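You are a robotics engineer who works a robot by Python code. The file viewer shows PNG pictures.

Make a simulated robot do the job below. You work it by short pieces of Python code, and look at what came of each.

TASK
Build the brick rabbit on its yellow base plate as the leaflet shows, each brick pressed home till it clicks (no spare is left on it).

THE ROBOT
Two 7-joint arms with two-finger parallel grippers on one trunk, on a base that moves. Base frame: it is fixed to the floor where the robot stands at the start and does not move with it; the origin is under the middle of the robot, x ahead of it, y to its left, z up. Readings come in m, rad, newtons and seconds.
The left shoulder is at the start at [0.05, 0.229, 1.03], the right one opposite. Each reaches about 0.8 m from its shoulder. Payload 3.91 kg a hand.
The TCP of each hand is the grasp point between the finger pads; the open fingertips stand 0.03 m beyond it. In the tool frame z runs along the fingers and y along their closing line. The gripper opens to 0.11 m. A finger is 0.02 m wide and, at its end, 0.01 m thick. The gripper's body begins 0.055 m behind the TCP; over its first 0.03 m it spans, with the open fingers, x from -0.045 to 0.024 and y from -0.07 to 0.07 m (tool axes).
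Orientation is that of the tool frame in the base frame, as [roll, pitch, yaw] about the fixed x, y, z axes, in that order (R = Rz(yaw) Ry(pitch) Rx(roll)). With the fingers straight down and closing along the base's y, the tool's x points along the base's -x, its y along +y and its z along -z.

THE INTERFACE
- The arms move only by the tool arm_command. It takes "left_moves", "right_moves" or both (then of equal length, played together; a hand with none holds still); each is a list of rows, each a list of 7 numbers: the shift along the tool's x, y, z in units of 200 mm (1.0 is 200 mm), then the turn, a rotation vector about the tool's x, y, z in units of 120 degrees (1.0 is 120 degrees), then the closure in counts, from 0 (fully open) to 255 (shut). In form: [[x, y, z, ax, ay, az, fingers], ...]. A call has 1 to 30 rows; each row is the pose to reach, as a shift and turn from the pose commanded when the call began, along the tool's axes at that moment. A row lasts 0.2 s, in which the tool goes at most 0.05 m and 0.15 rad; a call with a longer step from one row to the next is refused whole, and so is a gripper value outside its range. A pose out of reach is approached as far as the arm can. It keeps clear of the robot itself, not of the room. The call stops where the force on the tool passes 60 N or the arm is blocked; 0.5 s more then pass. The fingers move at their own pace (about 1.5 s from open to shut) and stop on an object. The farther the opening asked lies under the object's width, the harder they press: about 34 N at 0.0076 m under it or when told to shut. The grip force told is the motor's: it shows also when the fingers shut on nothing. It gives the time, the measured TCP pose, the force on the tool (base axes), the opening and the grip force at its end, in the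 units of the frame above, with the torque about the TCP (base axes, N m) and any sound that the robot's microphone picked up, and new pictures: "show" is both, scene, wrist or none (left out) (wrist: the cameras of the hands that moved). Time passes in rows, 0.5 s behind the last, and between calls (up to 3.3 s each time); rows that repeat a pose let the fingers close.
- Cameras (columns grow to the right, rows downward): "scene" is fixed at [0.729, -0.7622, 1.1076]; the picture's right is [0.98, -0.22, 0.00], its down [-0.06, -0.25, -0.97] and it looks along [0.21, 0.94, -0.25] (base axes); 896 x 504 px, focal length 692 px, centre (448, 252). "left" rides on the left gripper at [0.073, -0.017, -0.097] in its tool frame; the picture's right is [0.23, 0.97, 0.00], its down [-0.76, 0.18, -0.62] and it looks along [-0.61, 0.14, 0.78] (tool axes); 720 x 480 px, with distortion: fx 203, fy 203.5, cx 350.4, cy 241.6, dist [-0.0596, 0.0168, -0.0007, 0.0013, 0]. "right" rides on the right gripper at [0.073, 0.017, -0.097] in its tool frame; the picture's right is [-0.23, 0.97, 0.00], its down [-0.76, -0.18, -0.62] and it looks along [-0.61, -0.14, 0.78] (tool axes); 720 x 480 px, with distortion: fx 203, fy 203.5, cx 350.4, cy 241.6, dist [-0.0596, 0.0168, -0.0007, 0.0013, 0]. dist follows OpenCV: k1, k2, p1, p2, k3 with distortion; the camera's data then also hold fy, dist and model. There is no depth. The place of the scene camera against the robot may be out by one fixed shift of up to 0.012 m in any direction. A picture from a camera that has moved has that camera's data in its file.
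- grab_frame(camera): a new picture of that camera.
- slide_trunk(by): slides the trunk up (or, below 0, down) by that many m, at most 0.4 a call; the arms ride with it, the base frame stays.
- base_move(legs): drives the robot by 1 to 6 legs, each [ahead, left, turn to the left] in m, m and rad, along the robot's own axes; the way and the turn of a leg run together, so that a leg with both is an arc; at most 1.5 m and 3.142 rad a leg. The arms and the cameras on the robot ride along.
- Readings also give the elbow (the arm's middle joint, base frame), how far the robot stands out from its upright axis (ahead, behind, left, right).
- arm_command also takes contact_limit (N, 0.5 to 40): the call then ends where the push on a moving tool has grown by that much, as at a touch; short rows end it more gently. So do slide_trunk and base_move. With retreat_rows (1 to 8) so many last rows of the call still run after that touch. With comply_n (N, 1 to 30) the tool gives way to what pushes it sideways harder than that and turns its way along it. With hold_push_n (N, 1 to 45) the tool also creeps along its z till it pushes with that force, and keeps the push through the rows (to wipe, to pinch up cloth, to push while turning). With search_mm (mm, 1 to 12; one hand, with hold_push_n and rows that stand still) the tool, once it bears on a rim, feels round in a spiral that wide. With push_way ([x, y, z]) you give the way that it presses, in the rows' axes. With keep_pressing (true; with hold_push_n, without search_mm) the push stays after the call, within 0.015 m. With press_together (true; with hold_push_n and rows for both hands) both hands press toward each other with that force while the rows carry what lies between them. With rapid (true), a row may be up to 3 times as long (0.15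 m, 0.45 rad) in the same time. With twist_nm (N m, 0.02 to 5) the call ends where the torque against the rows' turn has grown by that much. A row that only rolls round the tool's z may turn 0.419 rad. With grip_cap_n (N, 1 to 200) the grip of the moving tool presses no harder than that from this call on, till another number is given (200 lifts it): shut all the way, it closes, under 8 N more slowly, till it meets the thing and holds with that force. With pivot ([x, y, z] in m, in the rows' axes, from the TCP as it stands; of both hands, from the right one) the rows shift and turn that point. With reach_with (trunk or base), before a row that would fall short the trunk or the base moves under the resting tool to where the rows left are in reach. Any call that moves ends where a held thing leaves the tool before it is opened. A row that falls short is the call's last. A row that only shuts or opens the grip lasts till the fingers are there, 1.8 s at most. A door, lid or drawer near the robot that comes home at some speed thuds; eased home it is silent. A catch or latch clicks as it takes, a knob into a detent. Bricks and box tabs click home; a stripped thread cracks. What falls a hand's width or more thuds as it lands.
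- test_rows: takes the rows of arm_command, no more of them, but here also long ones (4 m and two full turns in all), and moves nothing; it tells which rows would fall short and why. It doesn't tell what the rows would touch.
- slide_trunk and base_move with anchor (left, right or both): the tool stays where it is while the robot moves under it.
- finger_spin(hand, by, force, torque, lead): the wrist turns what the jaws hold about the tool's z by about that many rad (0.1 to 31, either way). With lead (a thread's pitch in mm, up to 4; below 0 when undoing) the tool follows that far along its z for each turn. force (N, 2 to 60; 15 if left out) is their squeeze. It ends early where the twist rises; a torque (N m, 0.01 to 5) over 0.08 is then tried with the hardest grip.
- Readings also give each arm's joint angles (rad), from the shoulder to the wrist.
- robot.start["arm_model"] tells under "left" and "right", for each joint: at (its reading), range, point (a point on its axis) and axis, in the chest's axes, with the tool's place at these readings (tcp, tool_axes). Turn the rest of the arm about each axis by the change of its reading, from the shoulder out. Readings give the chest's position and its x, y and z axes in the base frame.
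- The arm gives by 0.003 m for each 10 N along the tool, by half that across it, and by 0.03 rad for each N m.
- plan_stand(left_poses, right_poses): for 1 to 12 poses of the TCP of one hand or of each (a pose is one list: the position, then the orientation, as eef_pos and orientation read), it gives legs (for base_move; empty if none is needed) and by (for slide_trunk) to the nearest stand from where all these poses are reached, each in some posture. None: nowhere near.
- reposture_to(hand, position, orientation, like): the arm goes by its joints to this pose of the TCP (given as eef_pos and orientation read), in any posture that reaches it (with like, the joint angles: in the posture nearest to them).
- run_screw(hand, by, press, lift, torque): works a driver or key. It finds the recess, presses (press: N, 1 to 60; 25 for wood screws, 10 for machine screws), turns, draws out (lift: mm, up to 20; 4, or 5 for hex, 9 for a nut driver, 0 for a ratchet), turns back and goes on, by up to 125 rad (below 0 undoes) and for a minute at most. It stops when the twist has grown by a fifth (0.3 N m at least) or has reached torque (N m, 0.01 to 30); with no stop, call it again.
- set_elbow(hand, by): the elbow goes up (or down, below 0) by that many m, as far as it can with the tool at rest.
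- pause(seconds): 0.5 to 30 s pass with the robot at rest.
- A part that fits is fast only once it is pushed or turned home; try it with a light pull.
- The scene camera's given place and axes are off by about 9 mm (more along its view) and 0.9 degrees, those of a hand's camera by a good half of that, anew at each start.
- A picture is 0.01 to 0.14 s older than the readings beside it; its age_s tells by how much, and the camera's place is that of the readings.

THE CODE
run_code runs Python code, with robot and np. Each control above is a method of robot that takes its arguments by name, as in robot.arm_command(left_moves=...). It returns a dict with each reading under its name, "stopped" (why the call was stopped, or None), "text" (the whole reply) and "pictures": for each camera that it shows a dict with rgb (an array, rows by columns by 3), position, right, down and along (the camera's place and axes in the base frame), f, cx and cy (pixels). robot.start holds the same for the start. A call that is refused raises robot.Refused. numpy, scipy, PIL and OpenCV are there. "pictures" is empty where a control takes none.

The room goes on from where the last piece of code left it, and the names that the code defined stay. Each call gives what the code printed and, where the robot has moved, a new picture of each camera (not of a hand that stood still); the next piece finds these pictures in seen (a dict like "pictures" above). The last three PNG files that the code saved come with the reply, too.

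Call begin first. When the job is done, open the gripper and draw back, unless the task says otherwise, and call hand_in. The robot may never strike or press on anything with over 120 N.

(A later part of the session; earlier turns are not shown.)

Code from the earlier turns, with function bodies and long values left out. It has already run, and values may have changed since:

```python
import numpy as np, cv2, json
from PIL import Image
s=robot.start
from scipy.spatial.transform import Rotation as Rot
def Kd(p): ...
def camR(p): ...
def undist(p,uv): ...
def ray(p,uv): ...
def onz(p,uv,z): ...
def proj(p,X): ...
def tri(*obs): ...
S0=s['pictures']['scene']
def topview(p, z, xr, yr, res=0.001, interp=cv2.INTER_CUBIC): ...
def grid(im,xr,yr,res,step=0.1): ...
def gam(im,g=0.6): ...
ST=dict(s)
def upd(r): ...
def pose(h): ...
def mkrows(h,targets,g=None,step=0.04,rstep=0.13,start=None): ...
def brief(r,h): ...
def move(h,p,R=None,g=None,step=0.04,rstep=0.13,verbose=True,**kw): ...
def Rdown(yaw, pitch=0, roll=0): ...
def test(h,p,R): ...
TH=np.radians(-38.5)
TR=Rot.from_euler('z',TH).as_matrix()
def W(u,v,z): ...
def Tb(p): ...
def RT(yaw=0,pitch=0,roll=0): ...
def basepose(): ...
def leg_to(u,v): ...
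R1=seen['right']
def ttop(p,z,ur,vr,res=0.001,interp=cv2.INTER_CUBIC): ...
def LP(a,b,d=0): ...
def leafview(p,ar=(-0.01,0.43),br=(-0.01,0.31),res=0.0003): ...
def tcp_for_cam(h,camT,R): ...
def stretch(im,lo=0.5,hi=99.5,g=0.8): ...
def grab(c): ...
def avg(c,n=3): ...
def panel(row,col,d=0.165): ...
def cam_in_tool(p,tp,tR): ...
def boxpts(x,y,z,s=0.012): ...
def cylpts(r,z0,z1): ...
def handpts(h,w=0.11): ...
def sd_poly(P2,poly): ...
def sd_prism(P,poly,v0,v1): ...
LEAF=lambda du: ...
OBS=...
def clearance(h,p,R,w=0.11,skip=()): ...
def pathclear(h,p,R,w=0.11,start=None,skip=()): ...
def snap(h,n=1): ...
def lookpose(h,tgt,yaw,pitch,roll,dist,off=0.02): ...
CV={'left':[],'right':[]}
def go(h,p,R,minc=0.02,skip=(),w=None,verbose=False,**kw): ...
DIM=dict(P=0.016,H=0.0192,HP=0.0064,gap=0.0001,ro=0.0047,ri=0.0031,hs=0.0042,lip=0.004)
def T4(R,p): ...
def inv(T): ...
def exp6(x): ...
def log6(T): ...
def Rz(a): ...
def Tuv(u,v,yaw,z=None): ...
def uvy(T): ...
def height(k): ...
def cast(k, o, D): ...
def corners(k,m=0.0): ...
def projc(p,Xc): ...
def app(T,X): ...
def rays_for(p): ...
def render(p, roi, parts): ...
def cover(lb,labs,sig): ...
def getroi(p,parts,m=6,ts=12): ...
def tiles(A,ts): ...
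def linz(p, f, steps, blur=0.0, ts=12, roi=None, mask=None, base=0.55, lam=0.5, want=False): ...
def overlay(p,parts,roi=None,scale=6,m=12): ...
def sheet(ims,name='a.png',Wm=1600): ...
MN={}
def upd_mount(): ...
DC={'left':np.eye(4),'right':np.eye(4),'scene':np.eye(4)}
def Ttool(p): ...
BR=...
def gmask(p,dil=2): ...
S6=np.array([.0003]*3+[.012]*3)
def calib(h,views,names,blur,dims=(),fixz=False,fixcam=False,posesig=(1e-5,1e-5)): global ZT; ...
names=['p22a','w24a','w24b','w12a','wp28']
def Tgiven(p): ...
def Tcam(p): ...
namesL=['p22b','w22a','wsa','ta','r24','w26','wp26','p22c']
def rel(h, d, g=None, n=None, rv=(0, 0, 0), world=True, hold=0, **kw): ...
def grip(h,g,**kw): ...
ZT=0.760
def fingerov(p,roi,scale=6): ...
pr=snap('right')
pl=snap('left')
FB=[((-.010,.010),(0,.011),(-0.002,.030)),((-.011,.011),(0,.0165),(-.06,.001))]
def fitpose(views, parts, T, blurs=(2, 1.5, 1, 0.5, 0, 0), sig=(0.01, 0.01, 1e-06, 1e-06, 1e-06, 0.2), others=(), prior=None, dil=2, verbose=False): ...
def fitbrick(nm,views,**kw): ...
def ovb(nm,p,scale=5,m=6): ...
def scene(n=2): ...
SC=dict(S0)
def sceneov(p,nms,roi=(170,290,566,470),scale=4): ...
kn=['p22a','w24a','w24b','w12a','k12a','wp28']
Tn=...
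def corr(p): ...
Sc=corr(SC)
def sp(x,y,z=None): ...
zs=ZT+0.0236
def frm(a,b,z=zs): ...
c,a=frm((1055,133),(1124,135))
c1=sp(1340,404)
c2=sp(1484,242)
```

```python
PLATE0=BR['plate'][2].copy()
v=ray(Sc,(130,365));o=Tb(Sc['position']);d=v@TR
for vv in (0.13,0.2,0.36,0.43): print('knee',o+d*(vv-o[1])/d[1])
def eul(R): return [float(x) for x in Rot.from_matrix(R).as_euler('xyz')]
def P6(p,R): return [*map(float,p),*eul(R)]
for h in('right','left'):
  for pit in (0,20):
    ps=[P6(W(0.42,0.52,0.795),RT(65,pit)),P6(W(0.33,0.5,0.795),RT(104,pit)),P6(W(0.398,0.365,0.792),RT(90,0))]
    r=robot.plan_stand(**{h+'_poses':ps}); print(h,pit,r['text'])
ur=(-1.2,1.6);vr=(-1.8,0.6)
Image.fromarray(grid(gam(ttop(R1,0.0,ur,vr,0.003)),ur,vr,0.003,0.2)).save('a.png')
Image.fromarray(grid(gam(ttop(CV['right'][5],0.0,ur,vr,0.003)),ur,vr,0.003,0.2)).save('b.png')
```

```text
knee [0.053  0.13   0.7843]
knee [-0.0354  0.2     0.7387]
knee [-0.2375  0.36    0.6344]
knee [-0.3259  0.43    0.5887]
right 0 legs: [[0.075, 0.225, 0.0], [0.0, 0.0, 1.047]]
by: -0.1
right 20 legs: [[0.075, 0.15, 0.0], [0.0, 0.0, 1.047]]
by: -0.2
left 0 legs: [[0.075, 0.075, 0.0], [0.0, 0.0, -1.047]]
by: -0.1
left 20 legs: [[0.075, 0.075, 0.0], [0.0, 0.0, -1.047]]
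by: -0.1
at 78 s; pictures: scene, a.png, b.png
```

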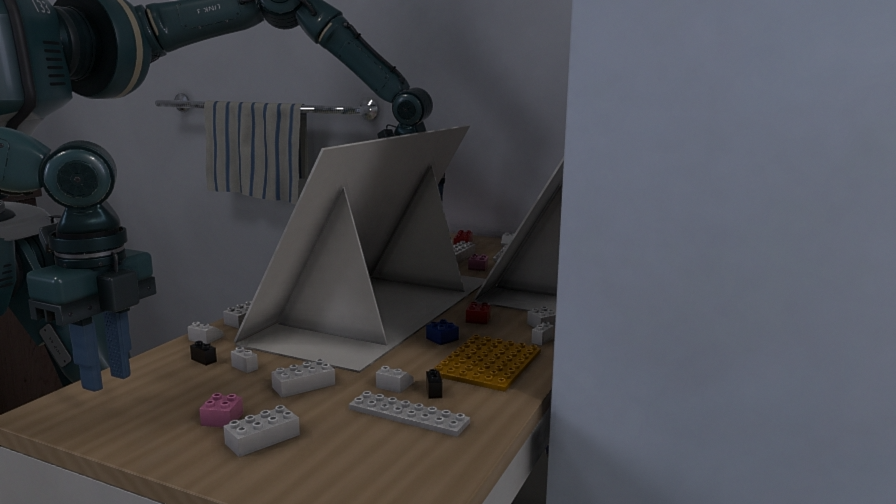

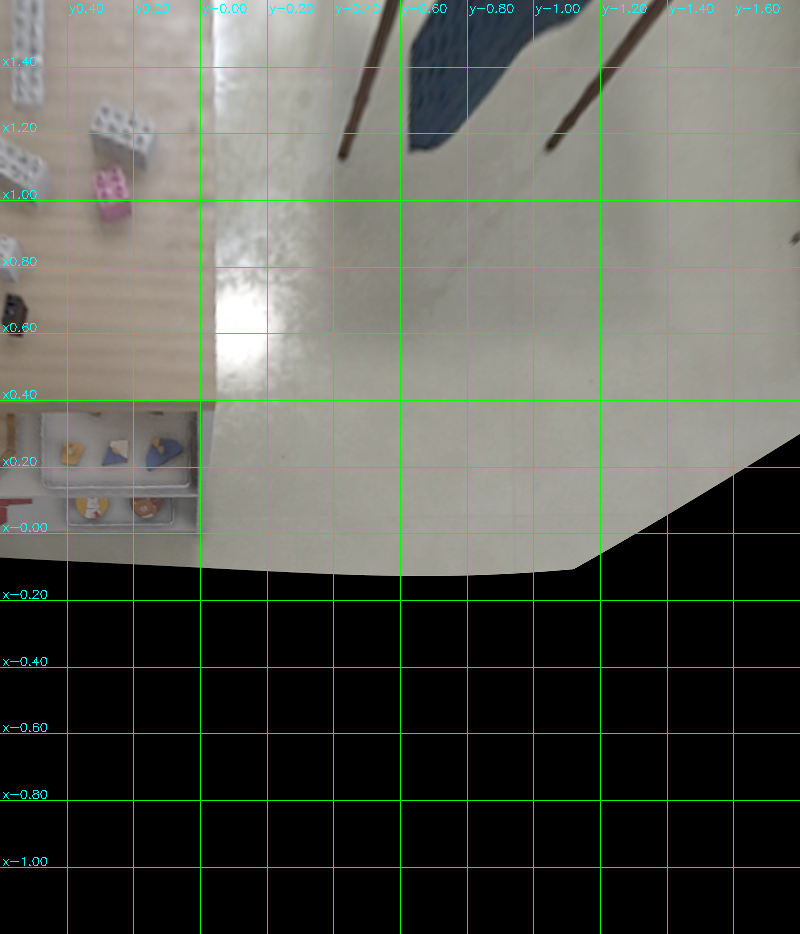

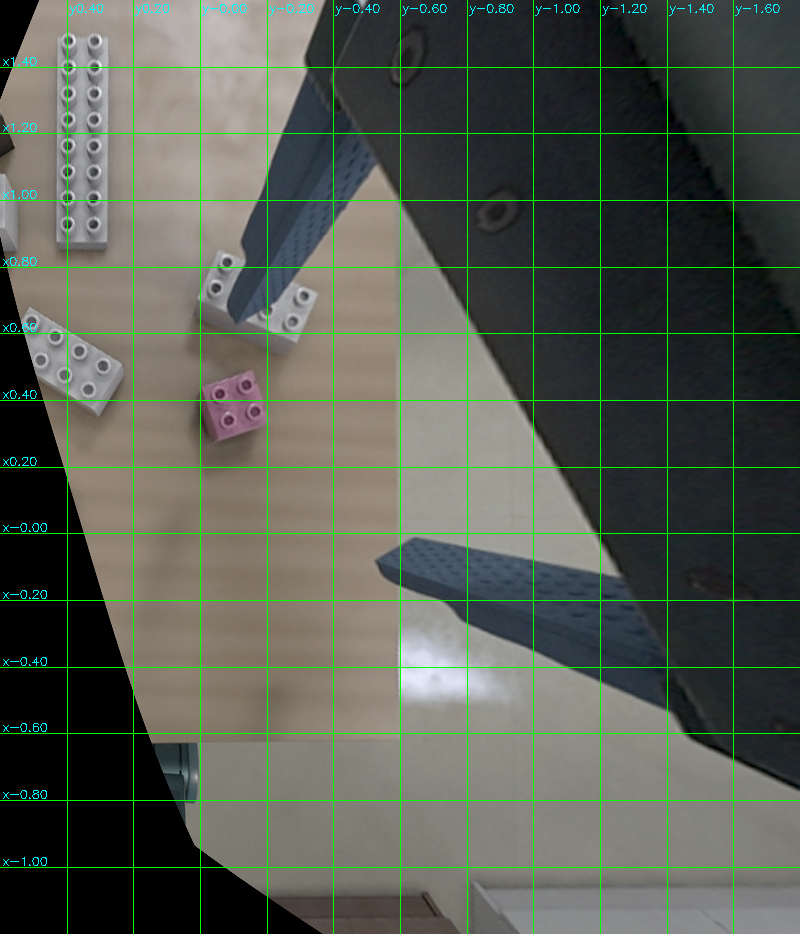

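```python
from scipy.optimize import least_squares
AM=s['arm_model']
def fk(h,q):
    m=AM[h];T=np.eye(4);pts=[]
    for i in range(7):
        a=np.array(m['axis'][i]);a=a/np.linalg.norm(a);c=np.array(m['point'][i]);pts.append(app(T,c))
        R=cv2.Rodrigues(a*(q[i]-m['at'][i]))[0];T=T@T4(R,c-R@c)
    return T@T4(np.array(m['tool_axes']).T,m['tcp']),np.array(pts)
def chest(): return T4(np.array(ST['chest axes']).T,ST['chest position'])
def chest_at(u,v,z,hd=0): return T4(TR@Rz(hd),W(u,v,z))
def armclear(h,q=None,C=None):
    q=ST[h+'_joint angles'] if q is None else q;C=chest() if C is None else C
    T,pts=fk(h,q);P=Tb(app(C,pts));t=np.linspace(0,1,14)[:,None]
    best=(9,)
    for nm,a,b,rad in(('upper',1,3,0.06),('fore',3,5,0.048)):
        Q=P[a]+(P[b]-P[a])*t
        for on,f in OBS.items():
            d=f(Q).min()-rad
            if d<best[0]: best=(round(float(d),3),nm,on)
    return best
def ik(h,p,R,C,q0,wel=0.0):
    Tt=inv(C)@T4(R,p);rg=np.array(AM[h]['range']);mid=rg.mean(1);half=(rg[:,1]-rg[:,0])/2
    def res(q):
        T,pts=fk(h,q);return np.r_[(T[:3,3]-Tt[:3,3])*300,cv2.Rodrigues(Tt[:3,:3].T@T[:3,:3])[0].ravel()*60,((q-mid)/half)**3*0.7,wel*(pts[3,2]-0.1)]
    r=least_squares(res,np.clip(q0,rg[:,0]+1e-3,rg[:,1]-1e-3),bounds=(rg[:,0],rg[:,1]),max_nfev=60)
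    T,pts=fk(h,r.x);return r.x,np.linalg.norm(T[:3,3]-Tt[:3,3]),Tb(app(C,pts[3]))
for h in('left','right'):
    T,pts=fk(h,ST[h+'_joint angles']);print(h,(chest()@T)[:3,3]-pose(h)[0],app(chest(),pts[3])-ST[h+'_elbow'],armclear(h))
rng=np.random.default_rng(1)
cases={'site':((-0.36,-0.1,1.12),W(0.09,0.085,0.83),RT(0)),'ES':((0.27,-0.28,1.10),W(0.42,0.52,0.795),RT(62,20)),'FL':((-0.36,0.40,1.12),W(0.2,0.9,0.8),RT(0))}
for nm,(c,p,R) in cases.items():
    sols=[]
    for i in range(14):
        rg=np.array(AM['left']['range']);q,e,el=ik('left',p,R,chest_at(*c),rng.uniform(rg[:,0],rg[:,1]),3)
        if e<0.003 and all(np.abs(q-x).max()>0.4 for x in sols): sols.append(q);print(nm,q.round(2),el.round(2),armclear('left',q,chest_at(*c)))
```

```text
left [-0.0001 -0.0005  0.0006] [-0.0013 -0.0033  0.0023] (0.101, 'fore', 'leaf1')
right [ 0.0005 -0.      0.0012] [0.0005 0.0006 0.0016] (0.171, 'fore', 'leaf1')
site [ 1.64  0.72 -1.98  1.78  1.54 -1.2   1.06] [-0.06  0.32  1.13] (0.153, 'fore', 'leaf1')
ES [1.88 1.01 2.09 1.15 1.4  0.77 2.03] [0.47 0.22 1.14] (-0.01, 'fore', 'back')
ES [ 1.07  1.89 -1.85  1.15 -1.15  0.64 -2.91] [0.25 0.25 1.13] (0.039, 'fore', 'leaf1')
ES [-0.85  1.01  1.06  1.15  1.12 -1.19  0.22] [0.21 0.22 0.99] (-0.04, 'fore', 'leaf1')
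ES [ 1.85  1.    2.09  1.15 -1.71 -0.79 -1.12] [0.47 0.22 1.13] (-0.012, 'fore', 'back')
ES [ 0.93  1.88 -1.78  1.15  2.1  -0.6   0.19] [0.26 0.25 1.14] (0.048, 'fore', 'back')
ES [-0.74  1.99 -1.07  1.15 -2.36 -0.51 -0.89] [0.4  0.24 1.17] (0.036, 'upper', 'back')
ES [-0.54  1.95 -1.12  1.15  0.51  0.46  2.4 ] [0.38 0.24 1.18] (0.048, 'fore', 'back')
FL [ 1.36  0.79 -1.69  0.64  1.7  -1.3  -0.16] [-0.08  0.83  1.07] (0.052, 'fore', 'lwall')
FL [1.45 0.19 1.94 0.64 1.36 1.27 2.33] [-0.01  0.7   1.08] (0.052, 'fore', 'lwall')
FL [ 1.31  0.79 -1.54  0.63 -1.56  1.33  2.98] [-0.08  0.83  1.06] (0.052, 'fore', 'lwall')
at 78 s; pictures: none, as the robot has not moved
```

```python
LEAF=lambda du:[(0.072+du,0.76),(0.258+du,0.76),(0.232+du,1.025),(0.22+du,1.025)]
OBS.update({'leaf1':lambda P:sd_prism(P,LEAF(0),0.268,0.695),'leaf2':lambda P:sd_prism(P,LEAF(0.205),0.572,0.995),'back':lambda P:sd_prism(P,[(0.49,0),(3,0),(3,3),(0.49,3)],0.285,3),
 'table':lambda P:sd_prism(P,[(-0.015,0),(0.49,0),(0.49,0.76),(-0.015,0.76)],0.0,1.0)})
r=go('right',W(0.05,0.06,0.98),RT(0,0),minc=0.01)
r=go('right',W(-0.17,-0.02,1.0),RT(0,0),g=0)
r=go('left',W(-0.02,0.76,1.0),RT(-10,5))
r=go('left',W(-0.08,0.60,1.05),RT(0,5))
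def drive(u,v,hd=0,**kw):
    l=leg_to(u,v);dh=float(TH+np.radians(hd)-ST['robot x, y, heading'][2]);legs=[l]
    if abs(dh)>0.03: legs.append([0,0,dh])
    r=upd(robot.base_move(legs=legs,**kw));print('base',basepose().round(3),r['stopped'],r['stands out']);return r
r=drive(-0.48,-0.28)
C=chest();q,e,el=ik('left',W(-0.05,0.0,1.03),RT(0),C,np.array([1.5,0.75,-1.8,1.6,1.6,-1.2,0.5]),3);print(q,e,el,ST['left_joint angles'])
```

```text
base [-0.481 -0.282  0.112] None [0.394, 0.295, 0.528, 0.598]
[ 1.9585  1.0334 -1.8251  1.8677  1.7811 -1.5923  0.8083] 5.510005168082835e-06 [-0.2713  0.2033  1.2093] [-0.115, 2.325, 0.098, 2.185, 2.142, -1.054, 0.572]
at 89 s; pictures: scene, right, left
```

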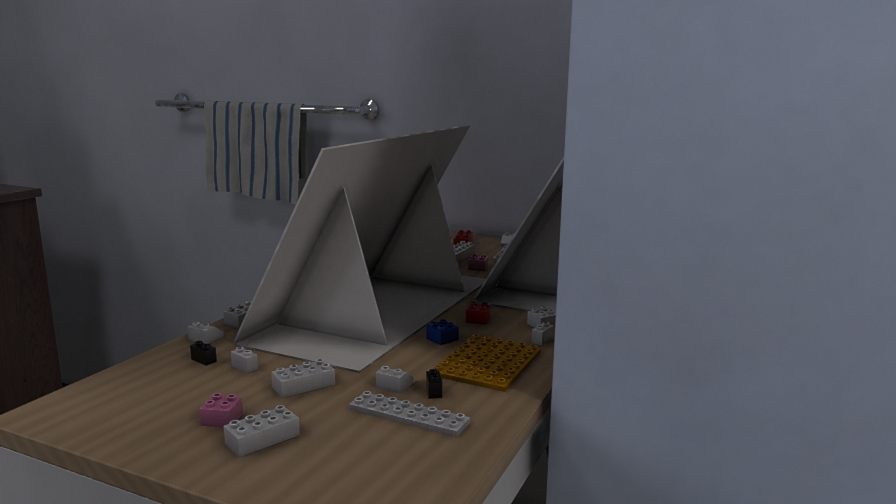

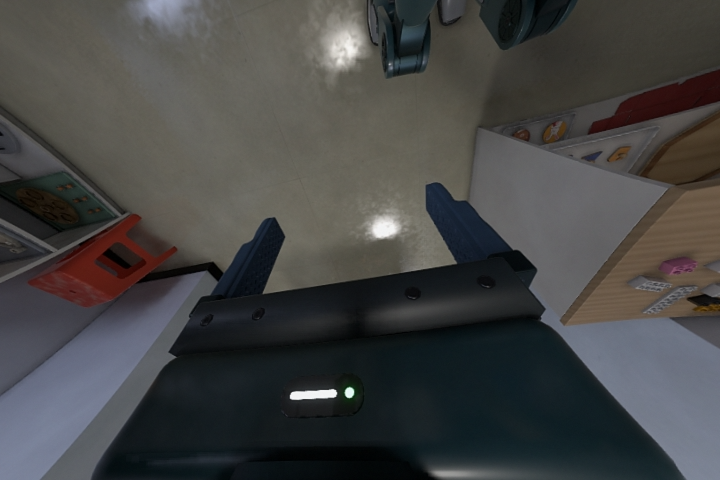

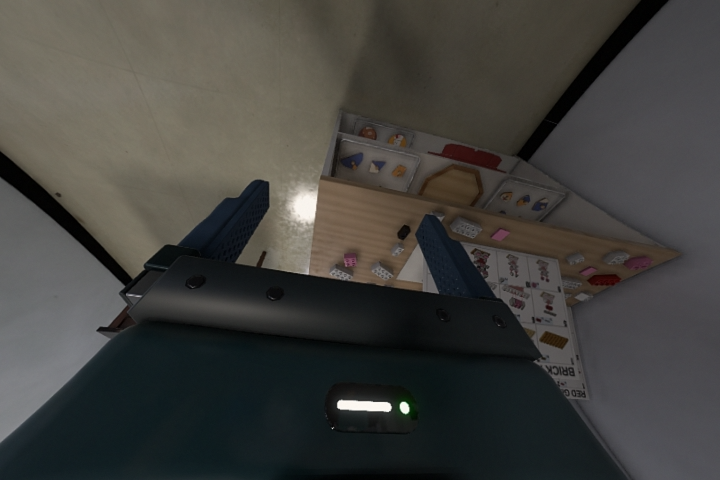

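```python
def repost(h,p,R,like):
    r=upd(robot.reposture_to(hand=h,position=[float(x) for x in p],orientation=eul(R),like=[float(x) for x in like]));print('repost',r['stopped'],r[h+'_joint angles'],Tb(r[h+'_elbow']).round(3));return r
Rp=corr({**seen['right'],'h':'right'})
r=drive(-0.50,-0.42)
q,e,el=ik('left',W(-0.10,-0.15,1.03),RT(0),chest(),np.array([1.5,0.75,-1.8,1.6,1.6,-1.2,0.5]),1);print(q,e,el)
r=repost('left',W(-0.10,-0.15,1.03),RT(0),q)
r=go('left',W(-0.12,-0.17,0.98),RT(150,0))
pl=snap('left'); print(ST['left_joint angles'])
for z in (0.5,0.6,0.7): print(z,[ (Tb(onz(Rp,uv,z))-[-0.481,-0.282,0]).round(3) for uv in [(385,75),(430,60),(500,48),(560,20)]])
```

```text
base [-0.504 -0.423  0.226] None [0.394, 0.295, 0.526, 0.6]
[ 1.9076  1.0859 -1.7335  2.0037  1.7699 -1.6285  0.9078] 7.4870362806673865e-06 [-0.2997  0.0738  1.1987]
repost None [1.815, 1.087, -1.635, 2.007, 1.738, -1.656, 0.922] [-0.298  0.074  1.192]
NOT MOVED: left hand would fall short: row 8, 9 (row 8: joint 3, 7 at its end (1 is at the shoulder); short by 0.005 m and 0.192 rad; another posture of the arm reaches the last pose; with reach_with the robot looks for a place from which the rows are in reach)
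[1.815, 1.087, -1.635, 2.007, 1.738, -1.656, 0.922]
0.5 [array([ 0.185, -0.197,  0.5  ]), array([ 0.18 , -0.094,  0.5  ]), array([0.193, 0.058, 0.5  ]), array([0.178, 0.167, 0.5  ])]
0.6 [array([ 0.185, -0.211,  0.6  ]), array([ 0.181, -0.124,  0.6  ]), array([0.192, 0.002, 0.6  ]), array([0.179, 0.093, 0.6  ])]
0.7 [array([ 0.185, -0.224,  0.7  ]), array([ 0.182, -0.155,  0.7  ]), array([ 0.191, -0.054,  0.7  ]), array([0.181, 0.019, 0.7  ])]
at 96 s; pictures: scene, right, left
```

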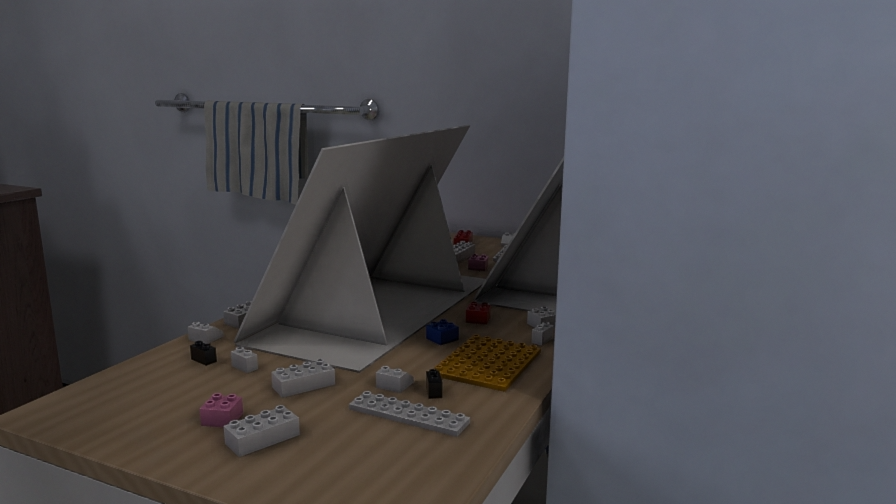

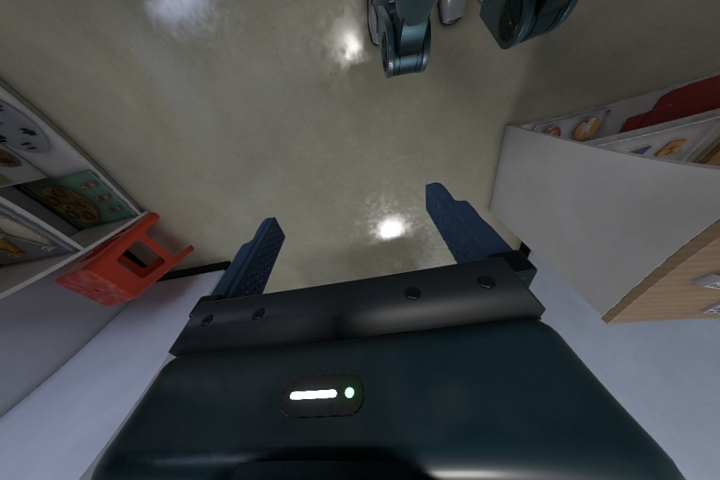

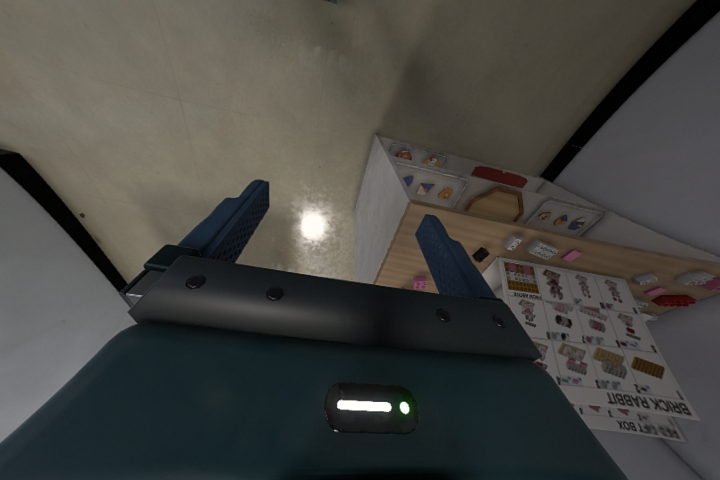

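```python
r=drive(0.31,-0.40)
print(armclear('left'),Tb(pose('left')[0]))
r=go('left',W(0.62,0.02,1.02),RT(45,5)); print(ST['left_joint angles'],Tb(ST['left_elbow']),armclear('left'))
r=go('left',W(0.42,0.13,1.0),RT(90,10)); print(ST['left_joint angles'],Tb(ST['left_elbow']),armclear('left'))
pl=snap('left')
ur=(0.1,0.7);vr=(-0.1,0.75)
Image.fromarray(grid(stretch(ttop(corr(pl),0.76,ur,vr,0.0006)),ur,vr,0.0006)).save('a.png')
```

```text
base [ 0.303 -0.401  0.169] None [0.45, 0.295, 0.557, 0.599]
(0.133, 'upper', 'back') [ 0.7087 -0.1342  1.0296]
[1.805, 1.681, -1.58, 2.189, 1.597, -1.74, 1.292] [0.3435 0.1379 1.1499] (0.148, 'upper', 'back')
[1.642, 2.459, -1.442, 2.323, 1.468, -1.712, 1.408] [0.1287 0.0366 1.134 ] (0.152, 'fore', 'back')
at 105 s; pictures: scene, right, left, a.png
```

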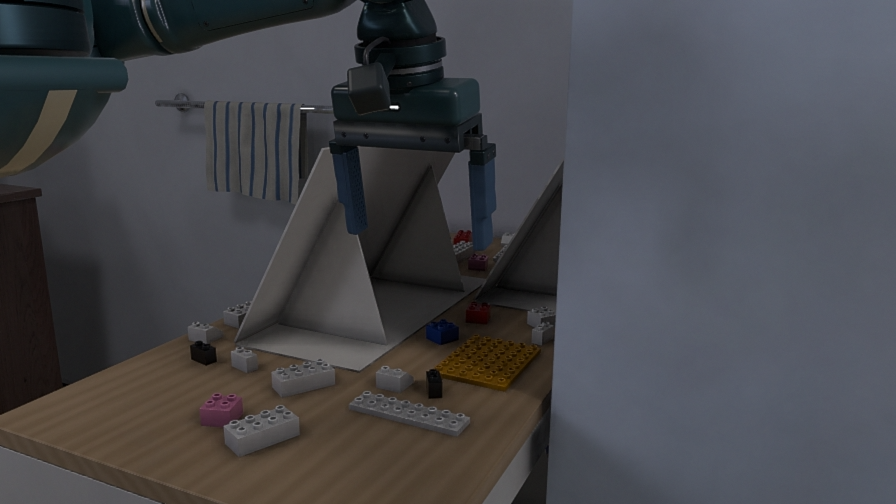

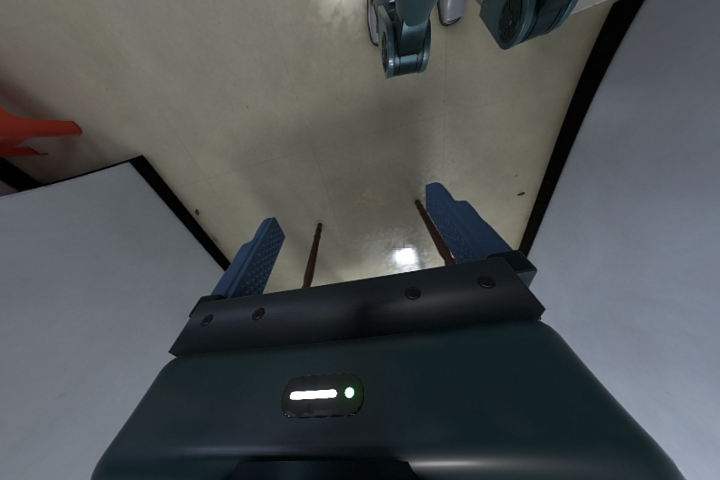

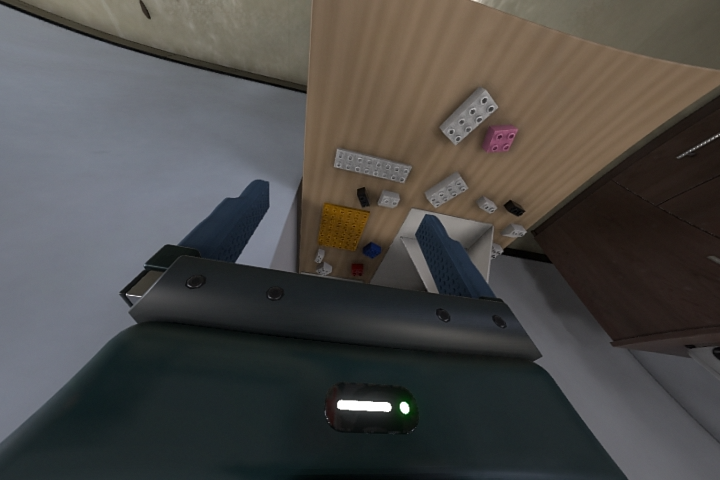

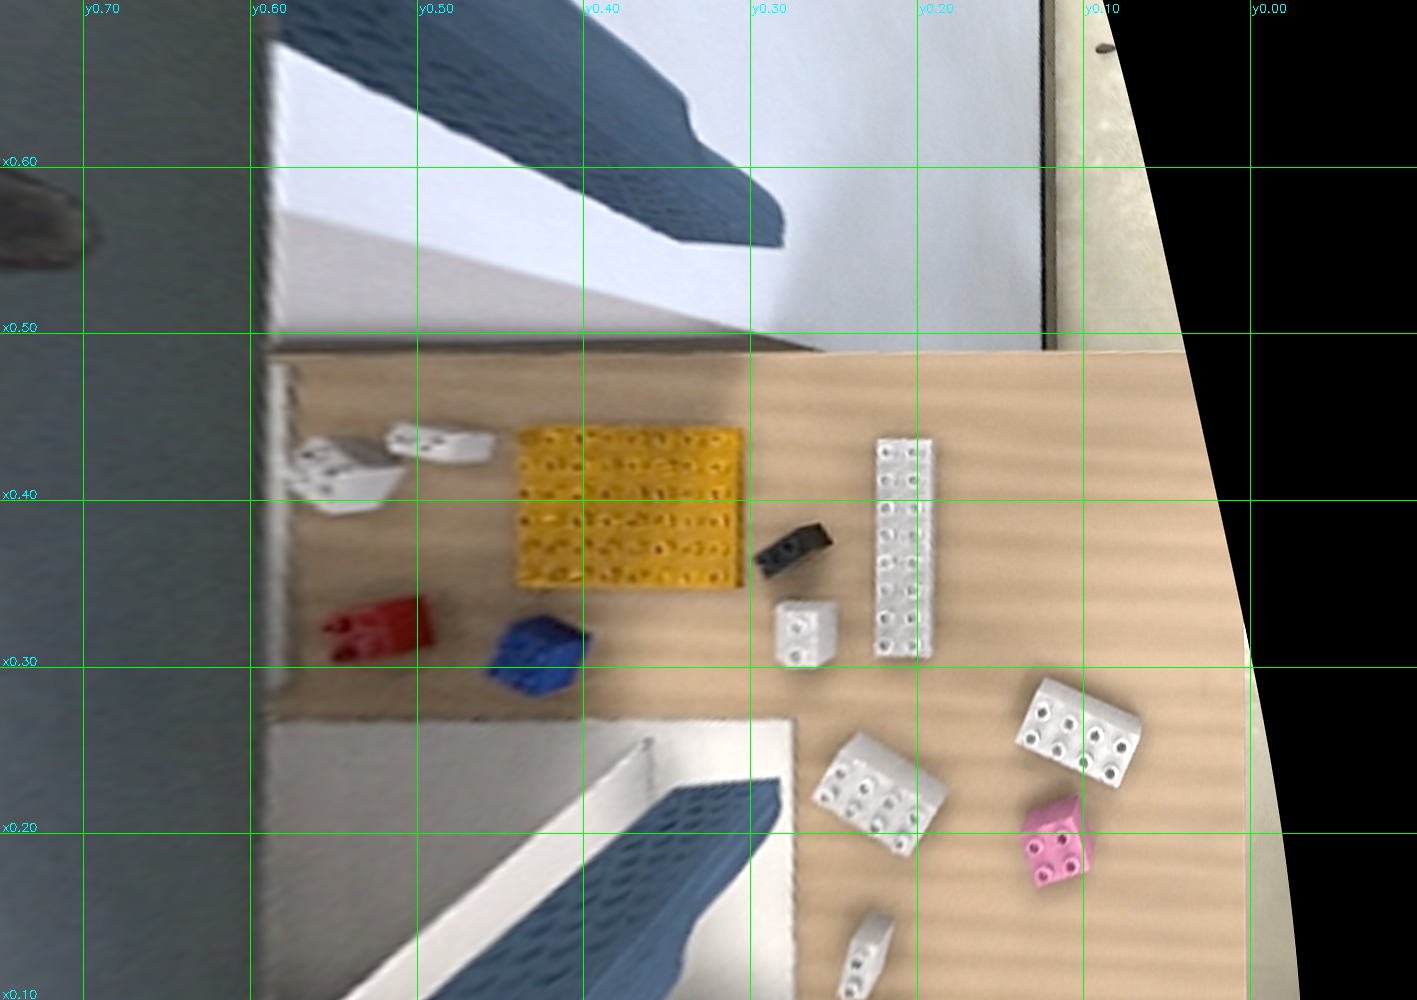

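```python
OBS['back']=lambda P:sd_prism(P,[(0.495,0),(3,0),(3,3),(0.495,3)],0.29,3)
r=go('left',W(0.385,0.15,0.97),RT(90,5))
r=drive(0.33,-0.295)
print(Tb(pose('left')[0]),armclear('left'))
r=go('left',W(0.385,0.30,0.88),RT(90,5)); print(ST['left_joint angles'],Tb(ST['left_elbow']),armclear('left'))
pa=snap('left')
r=go('left',W(0.395,0.365,0.85),RT(90,0)); print(ST['left_joint angles'],Tb(ST['left_elbow']),armclear('left'))
pb=snap('left')
BR['plate'][2]=Tuv(0.396,0.37,90)
SG=(.01,.01,.0006,.002,.002,.2)
for n in ['plate','k12b','wsc','wp28']:
    print(n,fitbrick(n,[pa,pb]))
BR['b22'][2]=Tuv(0.311,0.418,63);BR['r22'][2]=Tuv(0.326,0.509,104);BR['w12b'][2]=Tuv(0.435,0.472,75);BR['w22b'][2]=Tuv(0.416,0.53,60)
for n in ['b22','r22','w12b','w22b']:
    print(n,fitbrick(n,[pa,pb]))
def allov(p,nms,roi=(150,0,570,300),scale=3):
    return overlay(p,[(BR[n][0],i,inv(Tcam(p))@BR[n][2]) for i,n in enumerate(nms)],roi,scale)
sheet([allov(pb,['plate','b22','r22','w12b','w22b','k12b','wsc'])])
```

```text
base [ 0.332 -0.295 -0.175] None [0.311, 0.295, 0.59, 0.599]
[0.4133 0.2537 0.9698] (0.049, 'fore', 'back')
NOT MOVED: clearance (0.017, 'body', 'back')
[1.672, 2.555, -1.557, 2.225, 1.463, -1.655, 1.23] [0.138  0.1216 1.1294] (0.049, 'fore', 'back')
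NOT MOVED: clearance (0.0137, 'body', 'back')
[1.672, 2.555, -1.557, 2.225, 1.463, -1.655, 1.23] [0.138  0.1216 1.1294] (0.049, 'fore', 'back')
plate [ 0.3967  0.3667 89.8051  0.76  ]
k12b [  0.372    0.2655 -57.0017   0.76  ]
wsc [ 0.3238  0.2625 89.9768  0.76  ]
wp28 [ 0.373   0.2037 -0.6197  0.76  ]
b22 [ 0.3116  0.4139 64.9492  0.76  ]
r22 [  0.3253   0.5044 103.4319   0.76  ]
w12b [ 0.435   0.4701 78.7182  0.76  ]
w22b [ 0.4174  0.5267 53.5501  0.76  ]
at 109 s; pictures: scene, right, left, a.png
```

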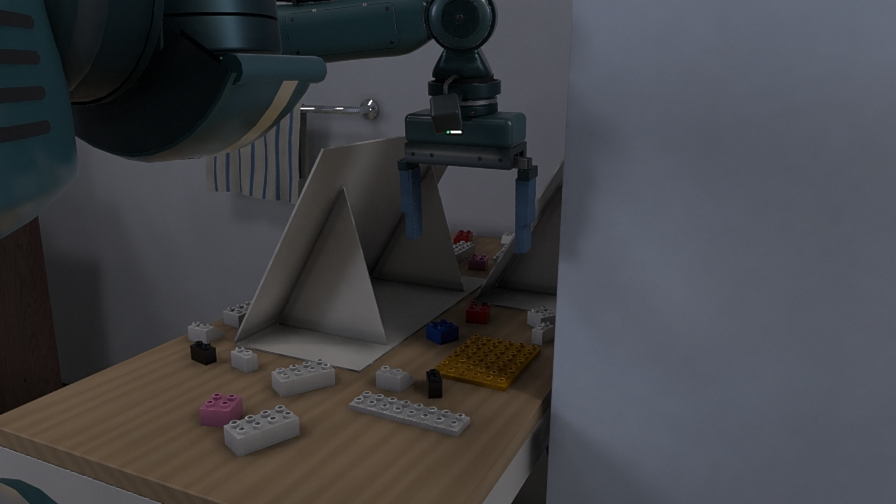

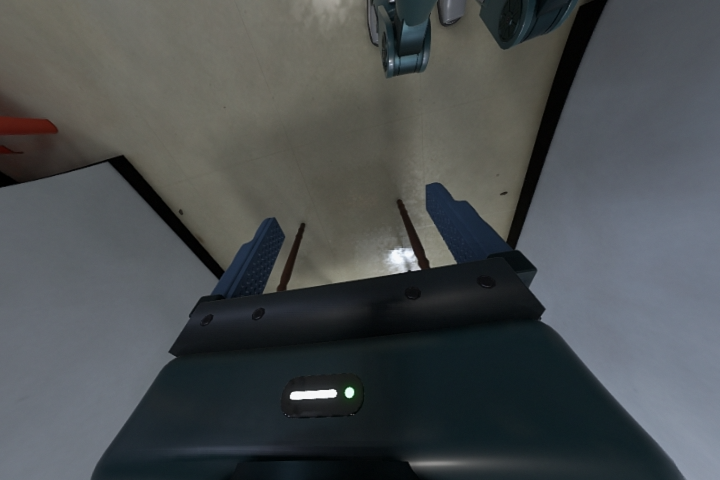

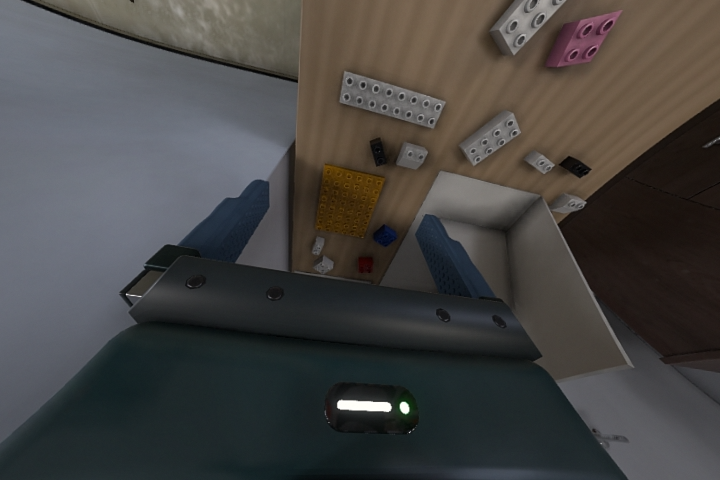

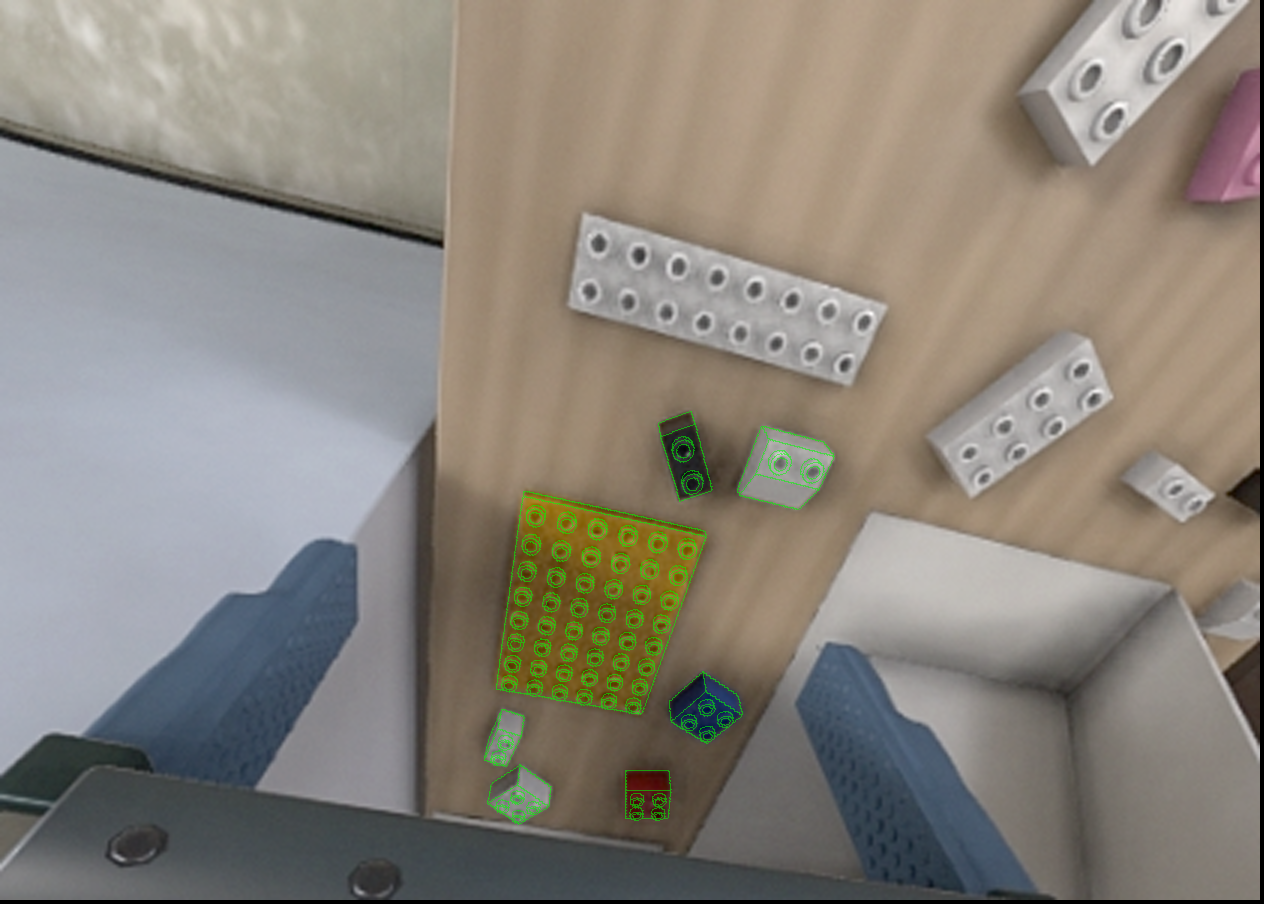

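```python
def vplane(p,uv):
    v=ray(p,uv)@TR;o=Tb(p['position']);return o[:2],v[:2]
def vint(a,b):
    t=np.linalg.solve(np.c_[a[1],-b[1]],b[0]-a[0]);return a[0]+t[0]*a[1]
Pb=corr(pb)
print('wall corner',vint(vplane(Sc,(565.5,140)),vplane(Pb,(150+385/3,485/3))),vint(vplane(Sc,(556,330)),vplane(Pb,(150+420/3,440/3))))
print('leaf top corner',Tb(tri((Sc,(322,149)),(Pb,(632,366)))[0]))
print('apex',Tb(tri((Sc,(344,187)),(Pb,(508,231)))[0]))
r=go('left',W(0.385,0.25,0.93),RT(90,5),minc=0.012)
r=go('left',W(0.385,0.30,0.88),RT(90,5)); print(ST['left_joint angles'],Tb(ST['left_elbow']),armclear('left'))
pa=snap('left')
r=go('left',W(0.395,0.365,0.845),RT(90,0)); print(ST['left_joint angles'],Tb(ST['left_elbow']),armclear('left'))
pb=snap('left')
for n in ['plate','b22','r22','w12b','w22b']:
    print(n,fitbrick(n,[pa,pb],blurs=(1.5,1,0.5,0,0)))
sheet([allov(pb,['plate','b22','r22','w12b','w22b'])])
```

```text
wall corner [0.5027 0.2974] [0.5019 0.2988]
leaf top corner [0.2303 0.2705 1.0258]
apex [0.3088 0.2207 0.9839]
NOT MOVED: left hand would fall short: row 1 (row 1: joint 2 at its end (1 is at the shoulder); short by 0.045 m and 0.0 rad; another posture of the arm reaches the last pose; with reach_with the robot looks for a place from which the rows are in reach)
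NOT MOVED: clearance (0.017, 'body', 'back')
[1.672, 2.555, -1.557, 2.225, 1.463, -1.655, 1.23] [0.138  0.1216 1.1294] (0.049, 'fore', 'back')
NOT MOVED: clearance (0.0136, 'body', 'back')
[1.672, 2.555, -1.557, 2.225, 1.463, -1.655, 1.23] [0.138  0.1216 1.1294] (0.049, 'fore', 'back')
plate [ 0.3969  0.3661 89.6129  0.76  ]
b22 [ 0.3115  0.4138 65.0317  0.76  ]
r22 [  0.3253   0.5046 103.6691   0.76  ]
w12b [ 0.435   0.4699 78.8491  0.76  ]
w22b [ 0.4173  0.5267 53.8368  0.76  ]
at 110 s; pictures: scene, a.png
```

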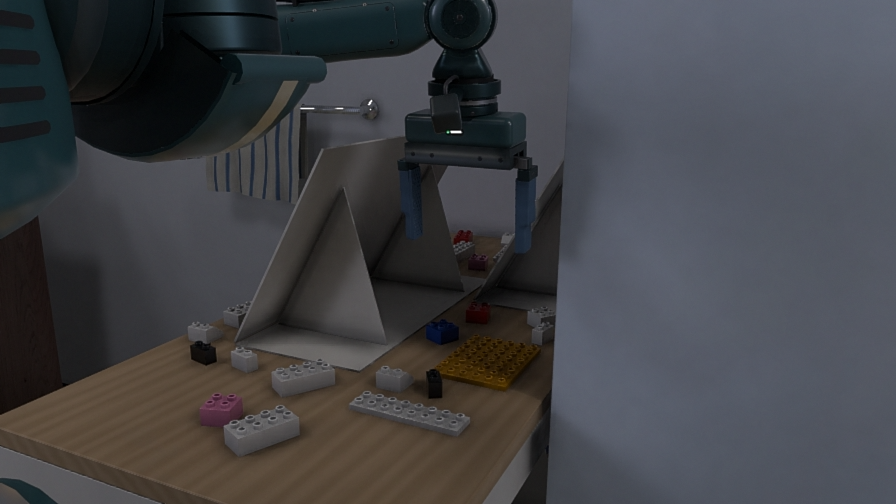

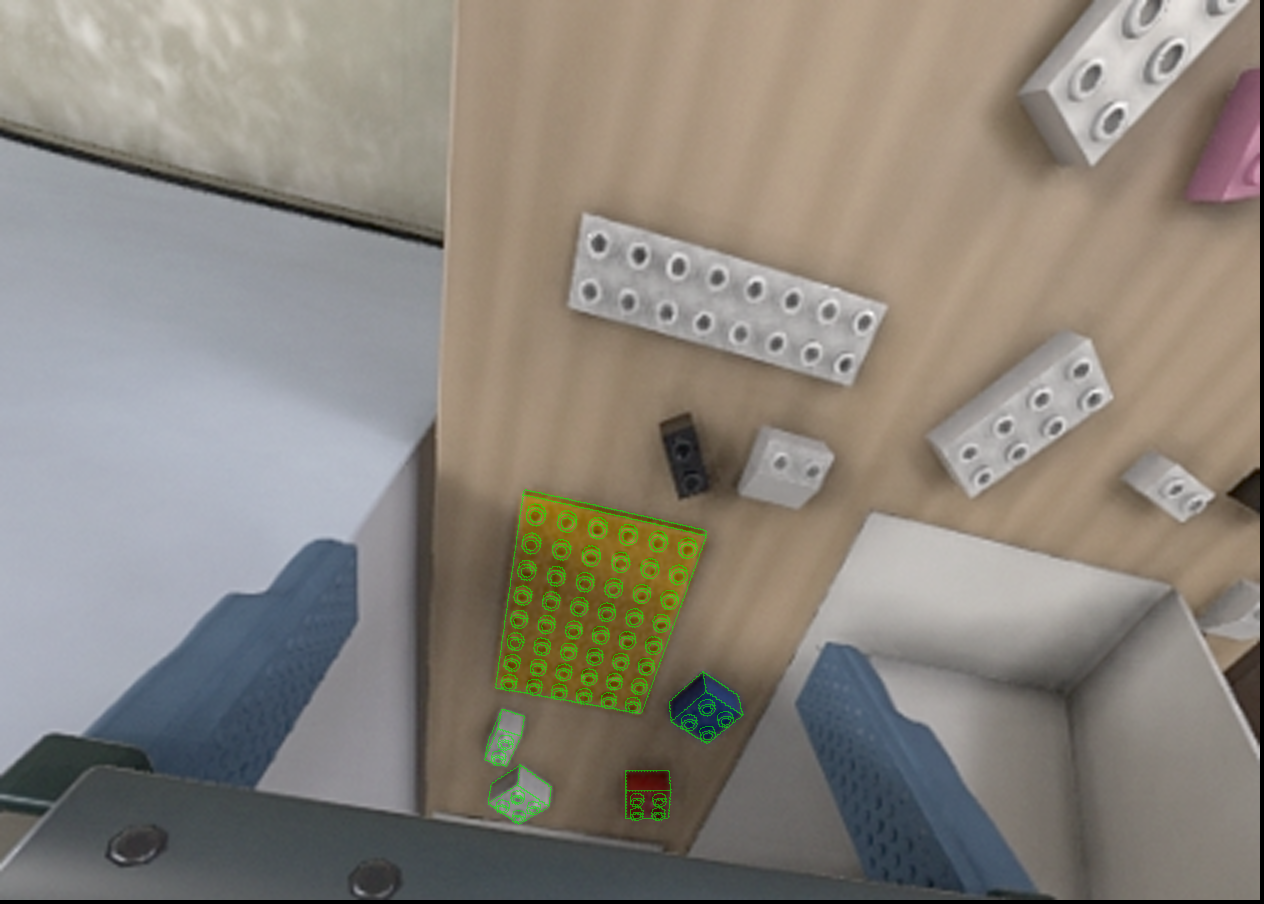

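```python
OBS['back']=lambda P:sd_prism(P,[(0.499,0),(3,0),(3,3),(0.499,3)],0.294,3)
class Stop(Exception): pass
def go(h,p,R,minc=0.015,skip=(),w=None,verbose=False,**kw):
    w=ST[h+'_grip_width'] if w is None else w
    c=pathclear(h,p,R,w,skip=skip)
    if c[0]<minc: raise Stop('NOT MOVED: clearance %s'%(c,))
    t=test(h,p,R)
    if 'every row' not in t: raise Stop('NOT MOVED: '+t)
    r=move(h,p,R,verbose=verbose,**kw)
    if r['stopped']: raise Stop('stopped: '+r['stopped'])
    return r
def info(h='left'): print('tcp',Tb(pose(h)[0]),'q',ST[h+'_joint angles'],'elbow',Tb(ST[h+'_elbow']).round(3),armclear(h),'w',ST[h+'_grip_width'],'F',ST[h+'_ft_force'])
r=go('left',W(0.392,0.32,0.90),RT(90,5),minc=0.012);info()
pa=snap('left')
r=go('left',W(0.395,0.365,0.845),RT(90,0));info()
pb=snap('left')
for n in ['plate','b22','r22','w12b','w22b']:
    print(n,fitbrick(n,[pa,pb],blurs=(1.5,1,0.5,0,0)))
sheet([allov(pb,['plate','b22','r22','w12b','w22b'])])
```

```text
tcp [0.3922 0.3203 0.8999] q [1.738, 2.517, -1.787, 1.948, 1.326, -1.471, 1.025] elbow [0.146 0.129 1.111] (0.05, 'fore', 'leaf1') w 0.1103 F [-0.8, 0.5, -0.4]
tcp [0.3961 0.3649 0.8449] q [1.815, 2.382, -1.934, 1.641, 1.384, -1.388, 0.876] elbow [0.178 0.161 1.089] (0.013, 'fore', 'leaf1') w 0.1103 F [-0.1, 0.5, -0.4]
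plate [ 0.3961  0.367  89.5366  0.76  ]
b22 [ 0.3105  0.4145 64.5467  0.76  ]
r22 [  0.3245   0.5058 102.5464   0.76  ]
w12b [ 0.434   0.4708 78.8702  0.76  ]
w22b [ 0.4167  0.5273 53.2455  0.76  ]
at 113 s; pictures: scene, left, a.png
```

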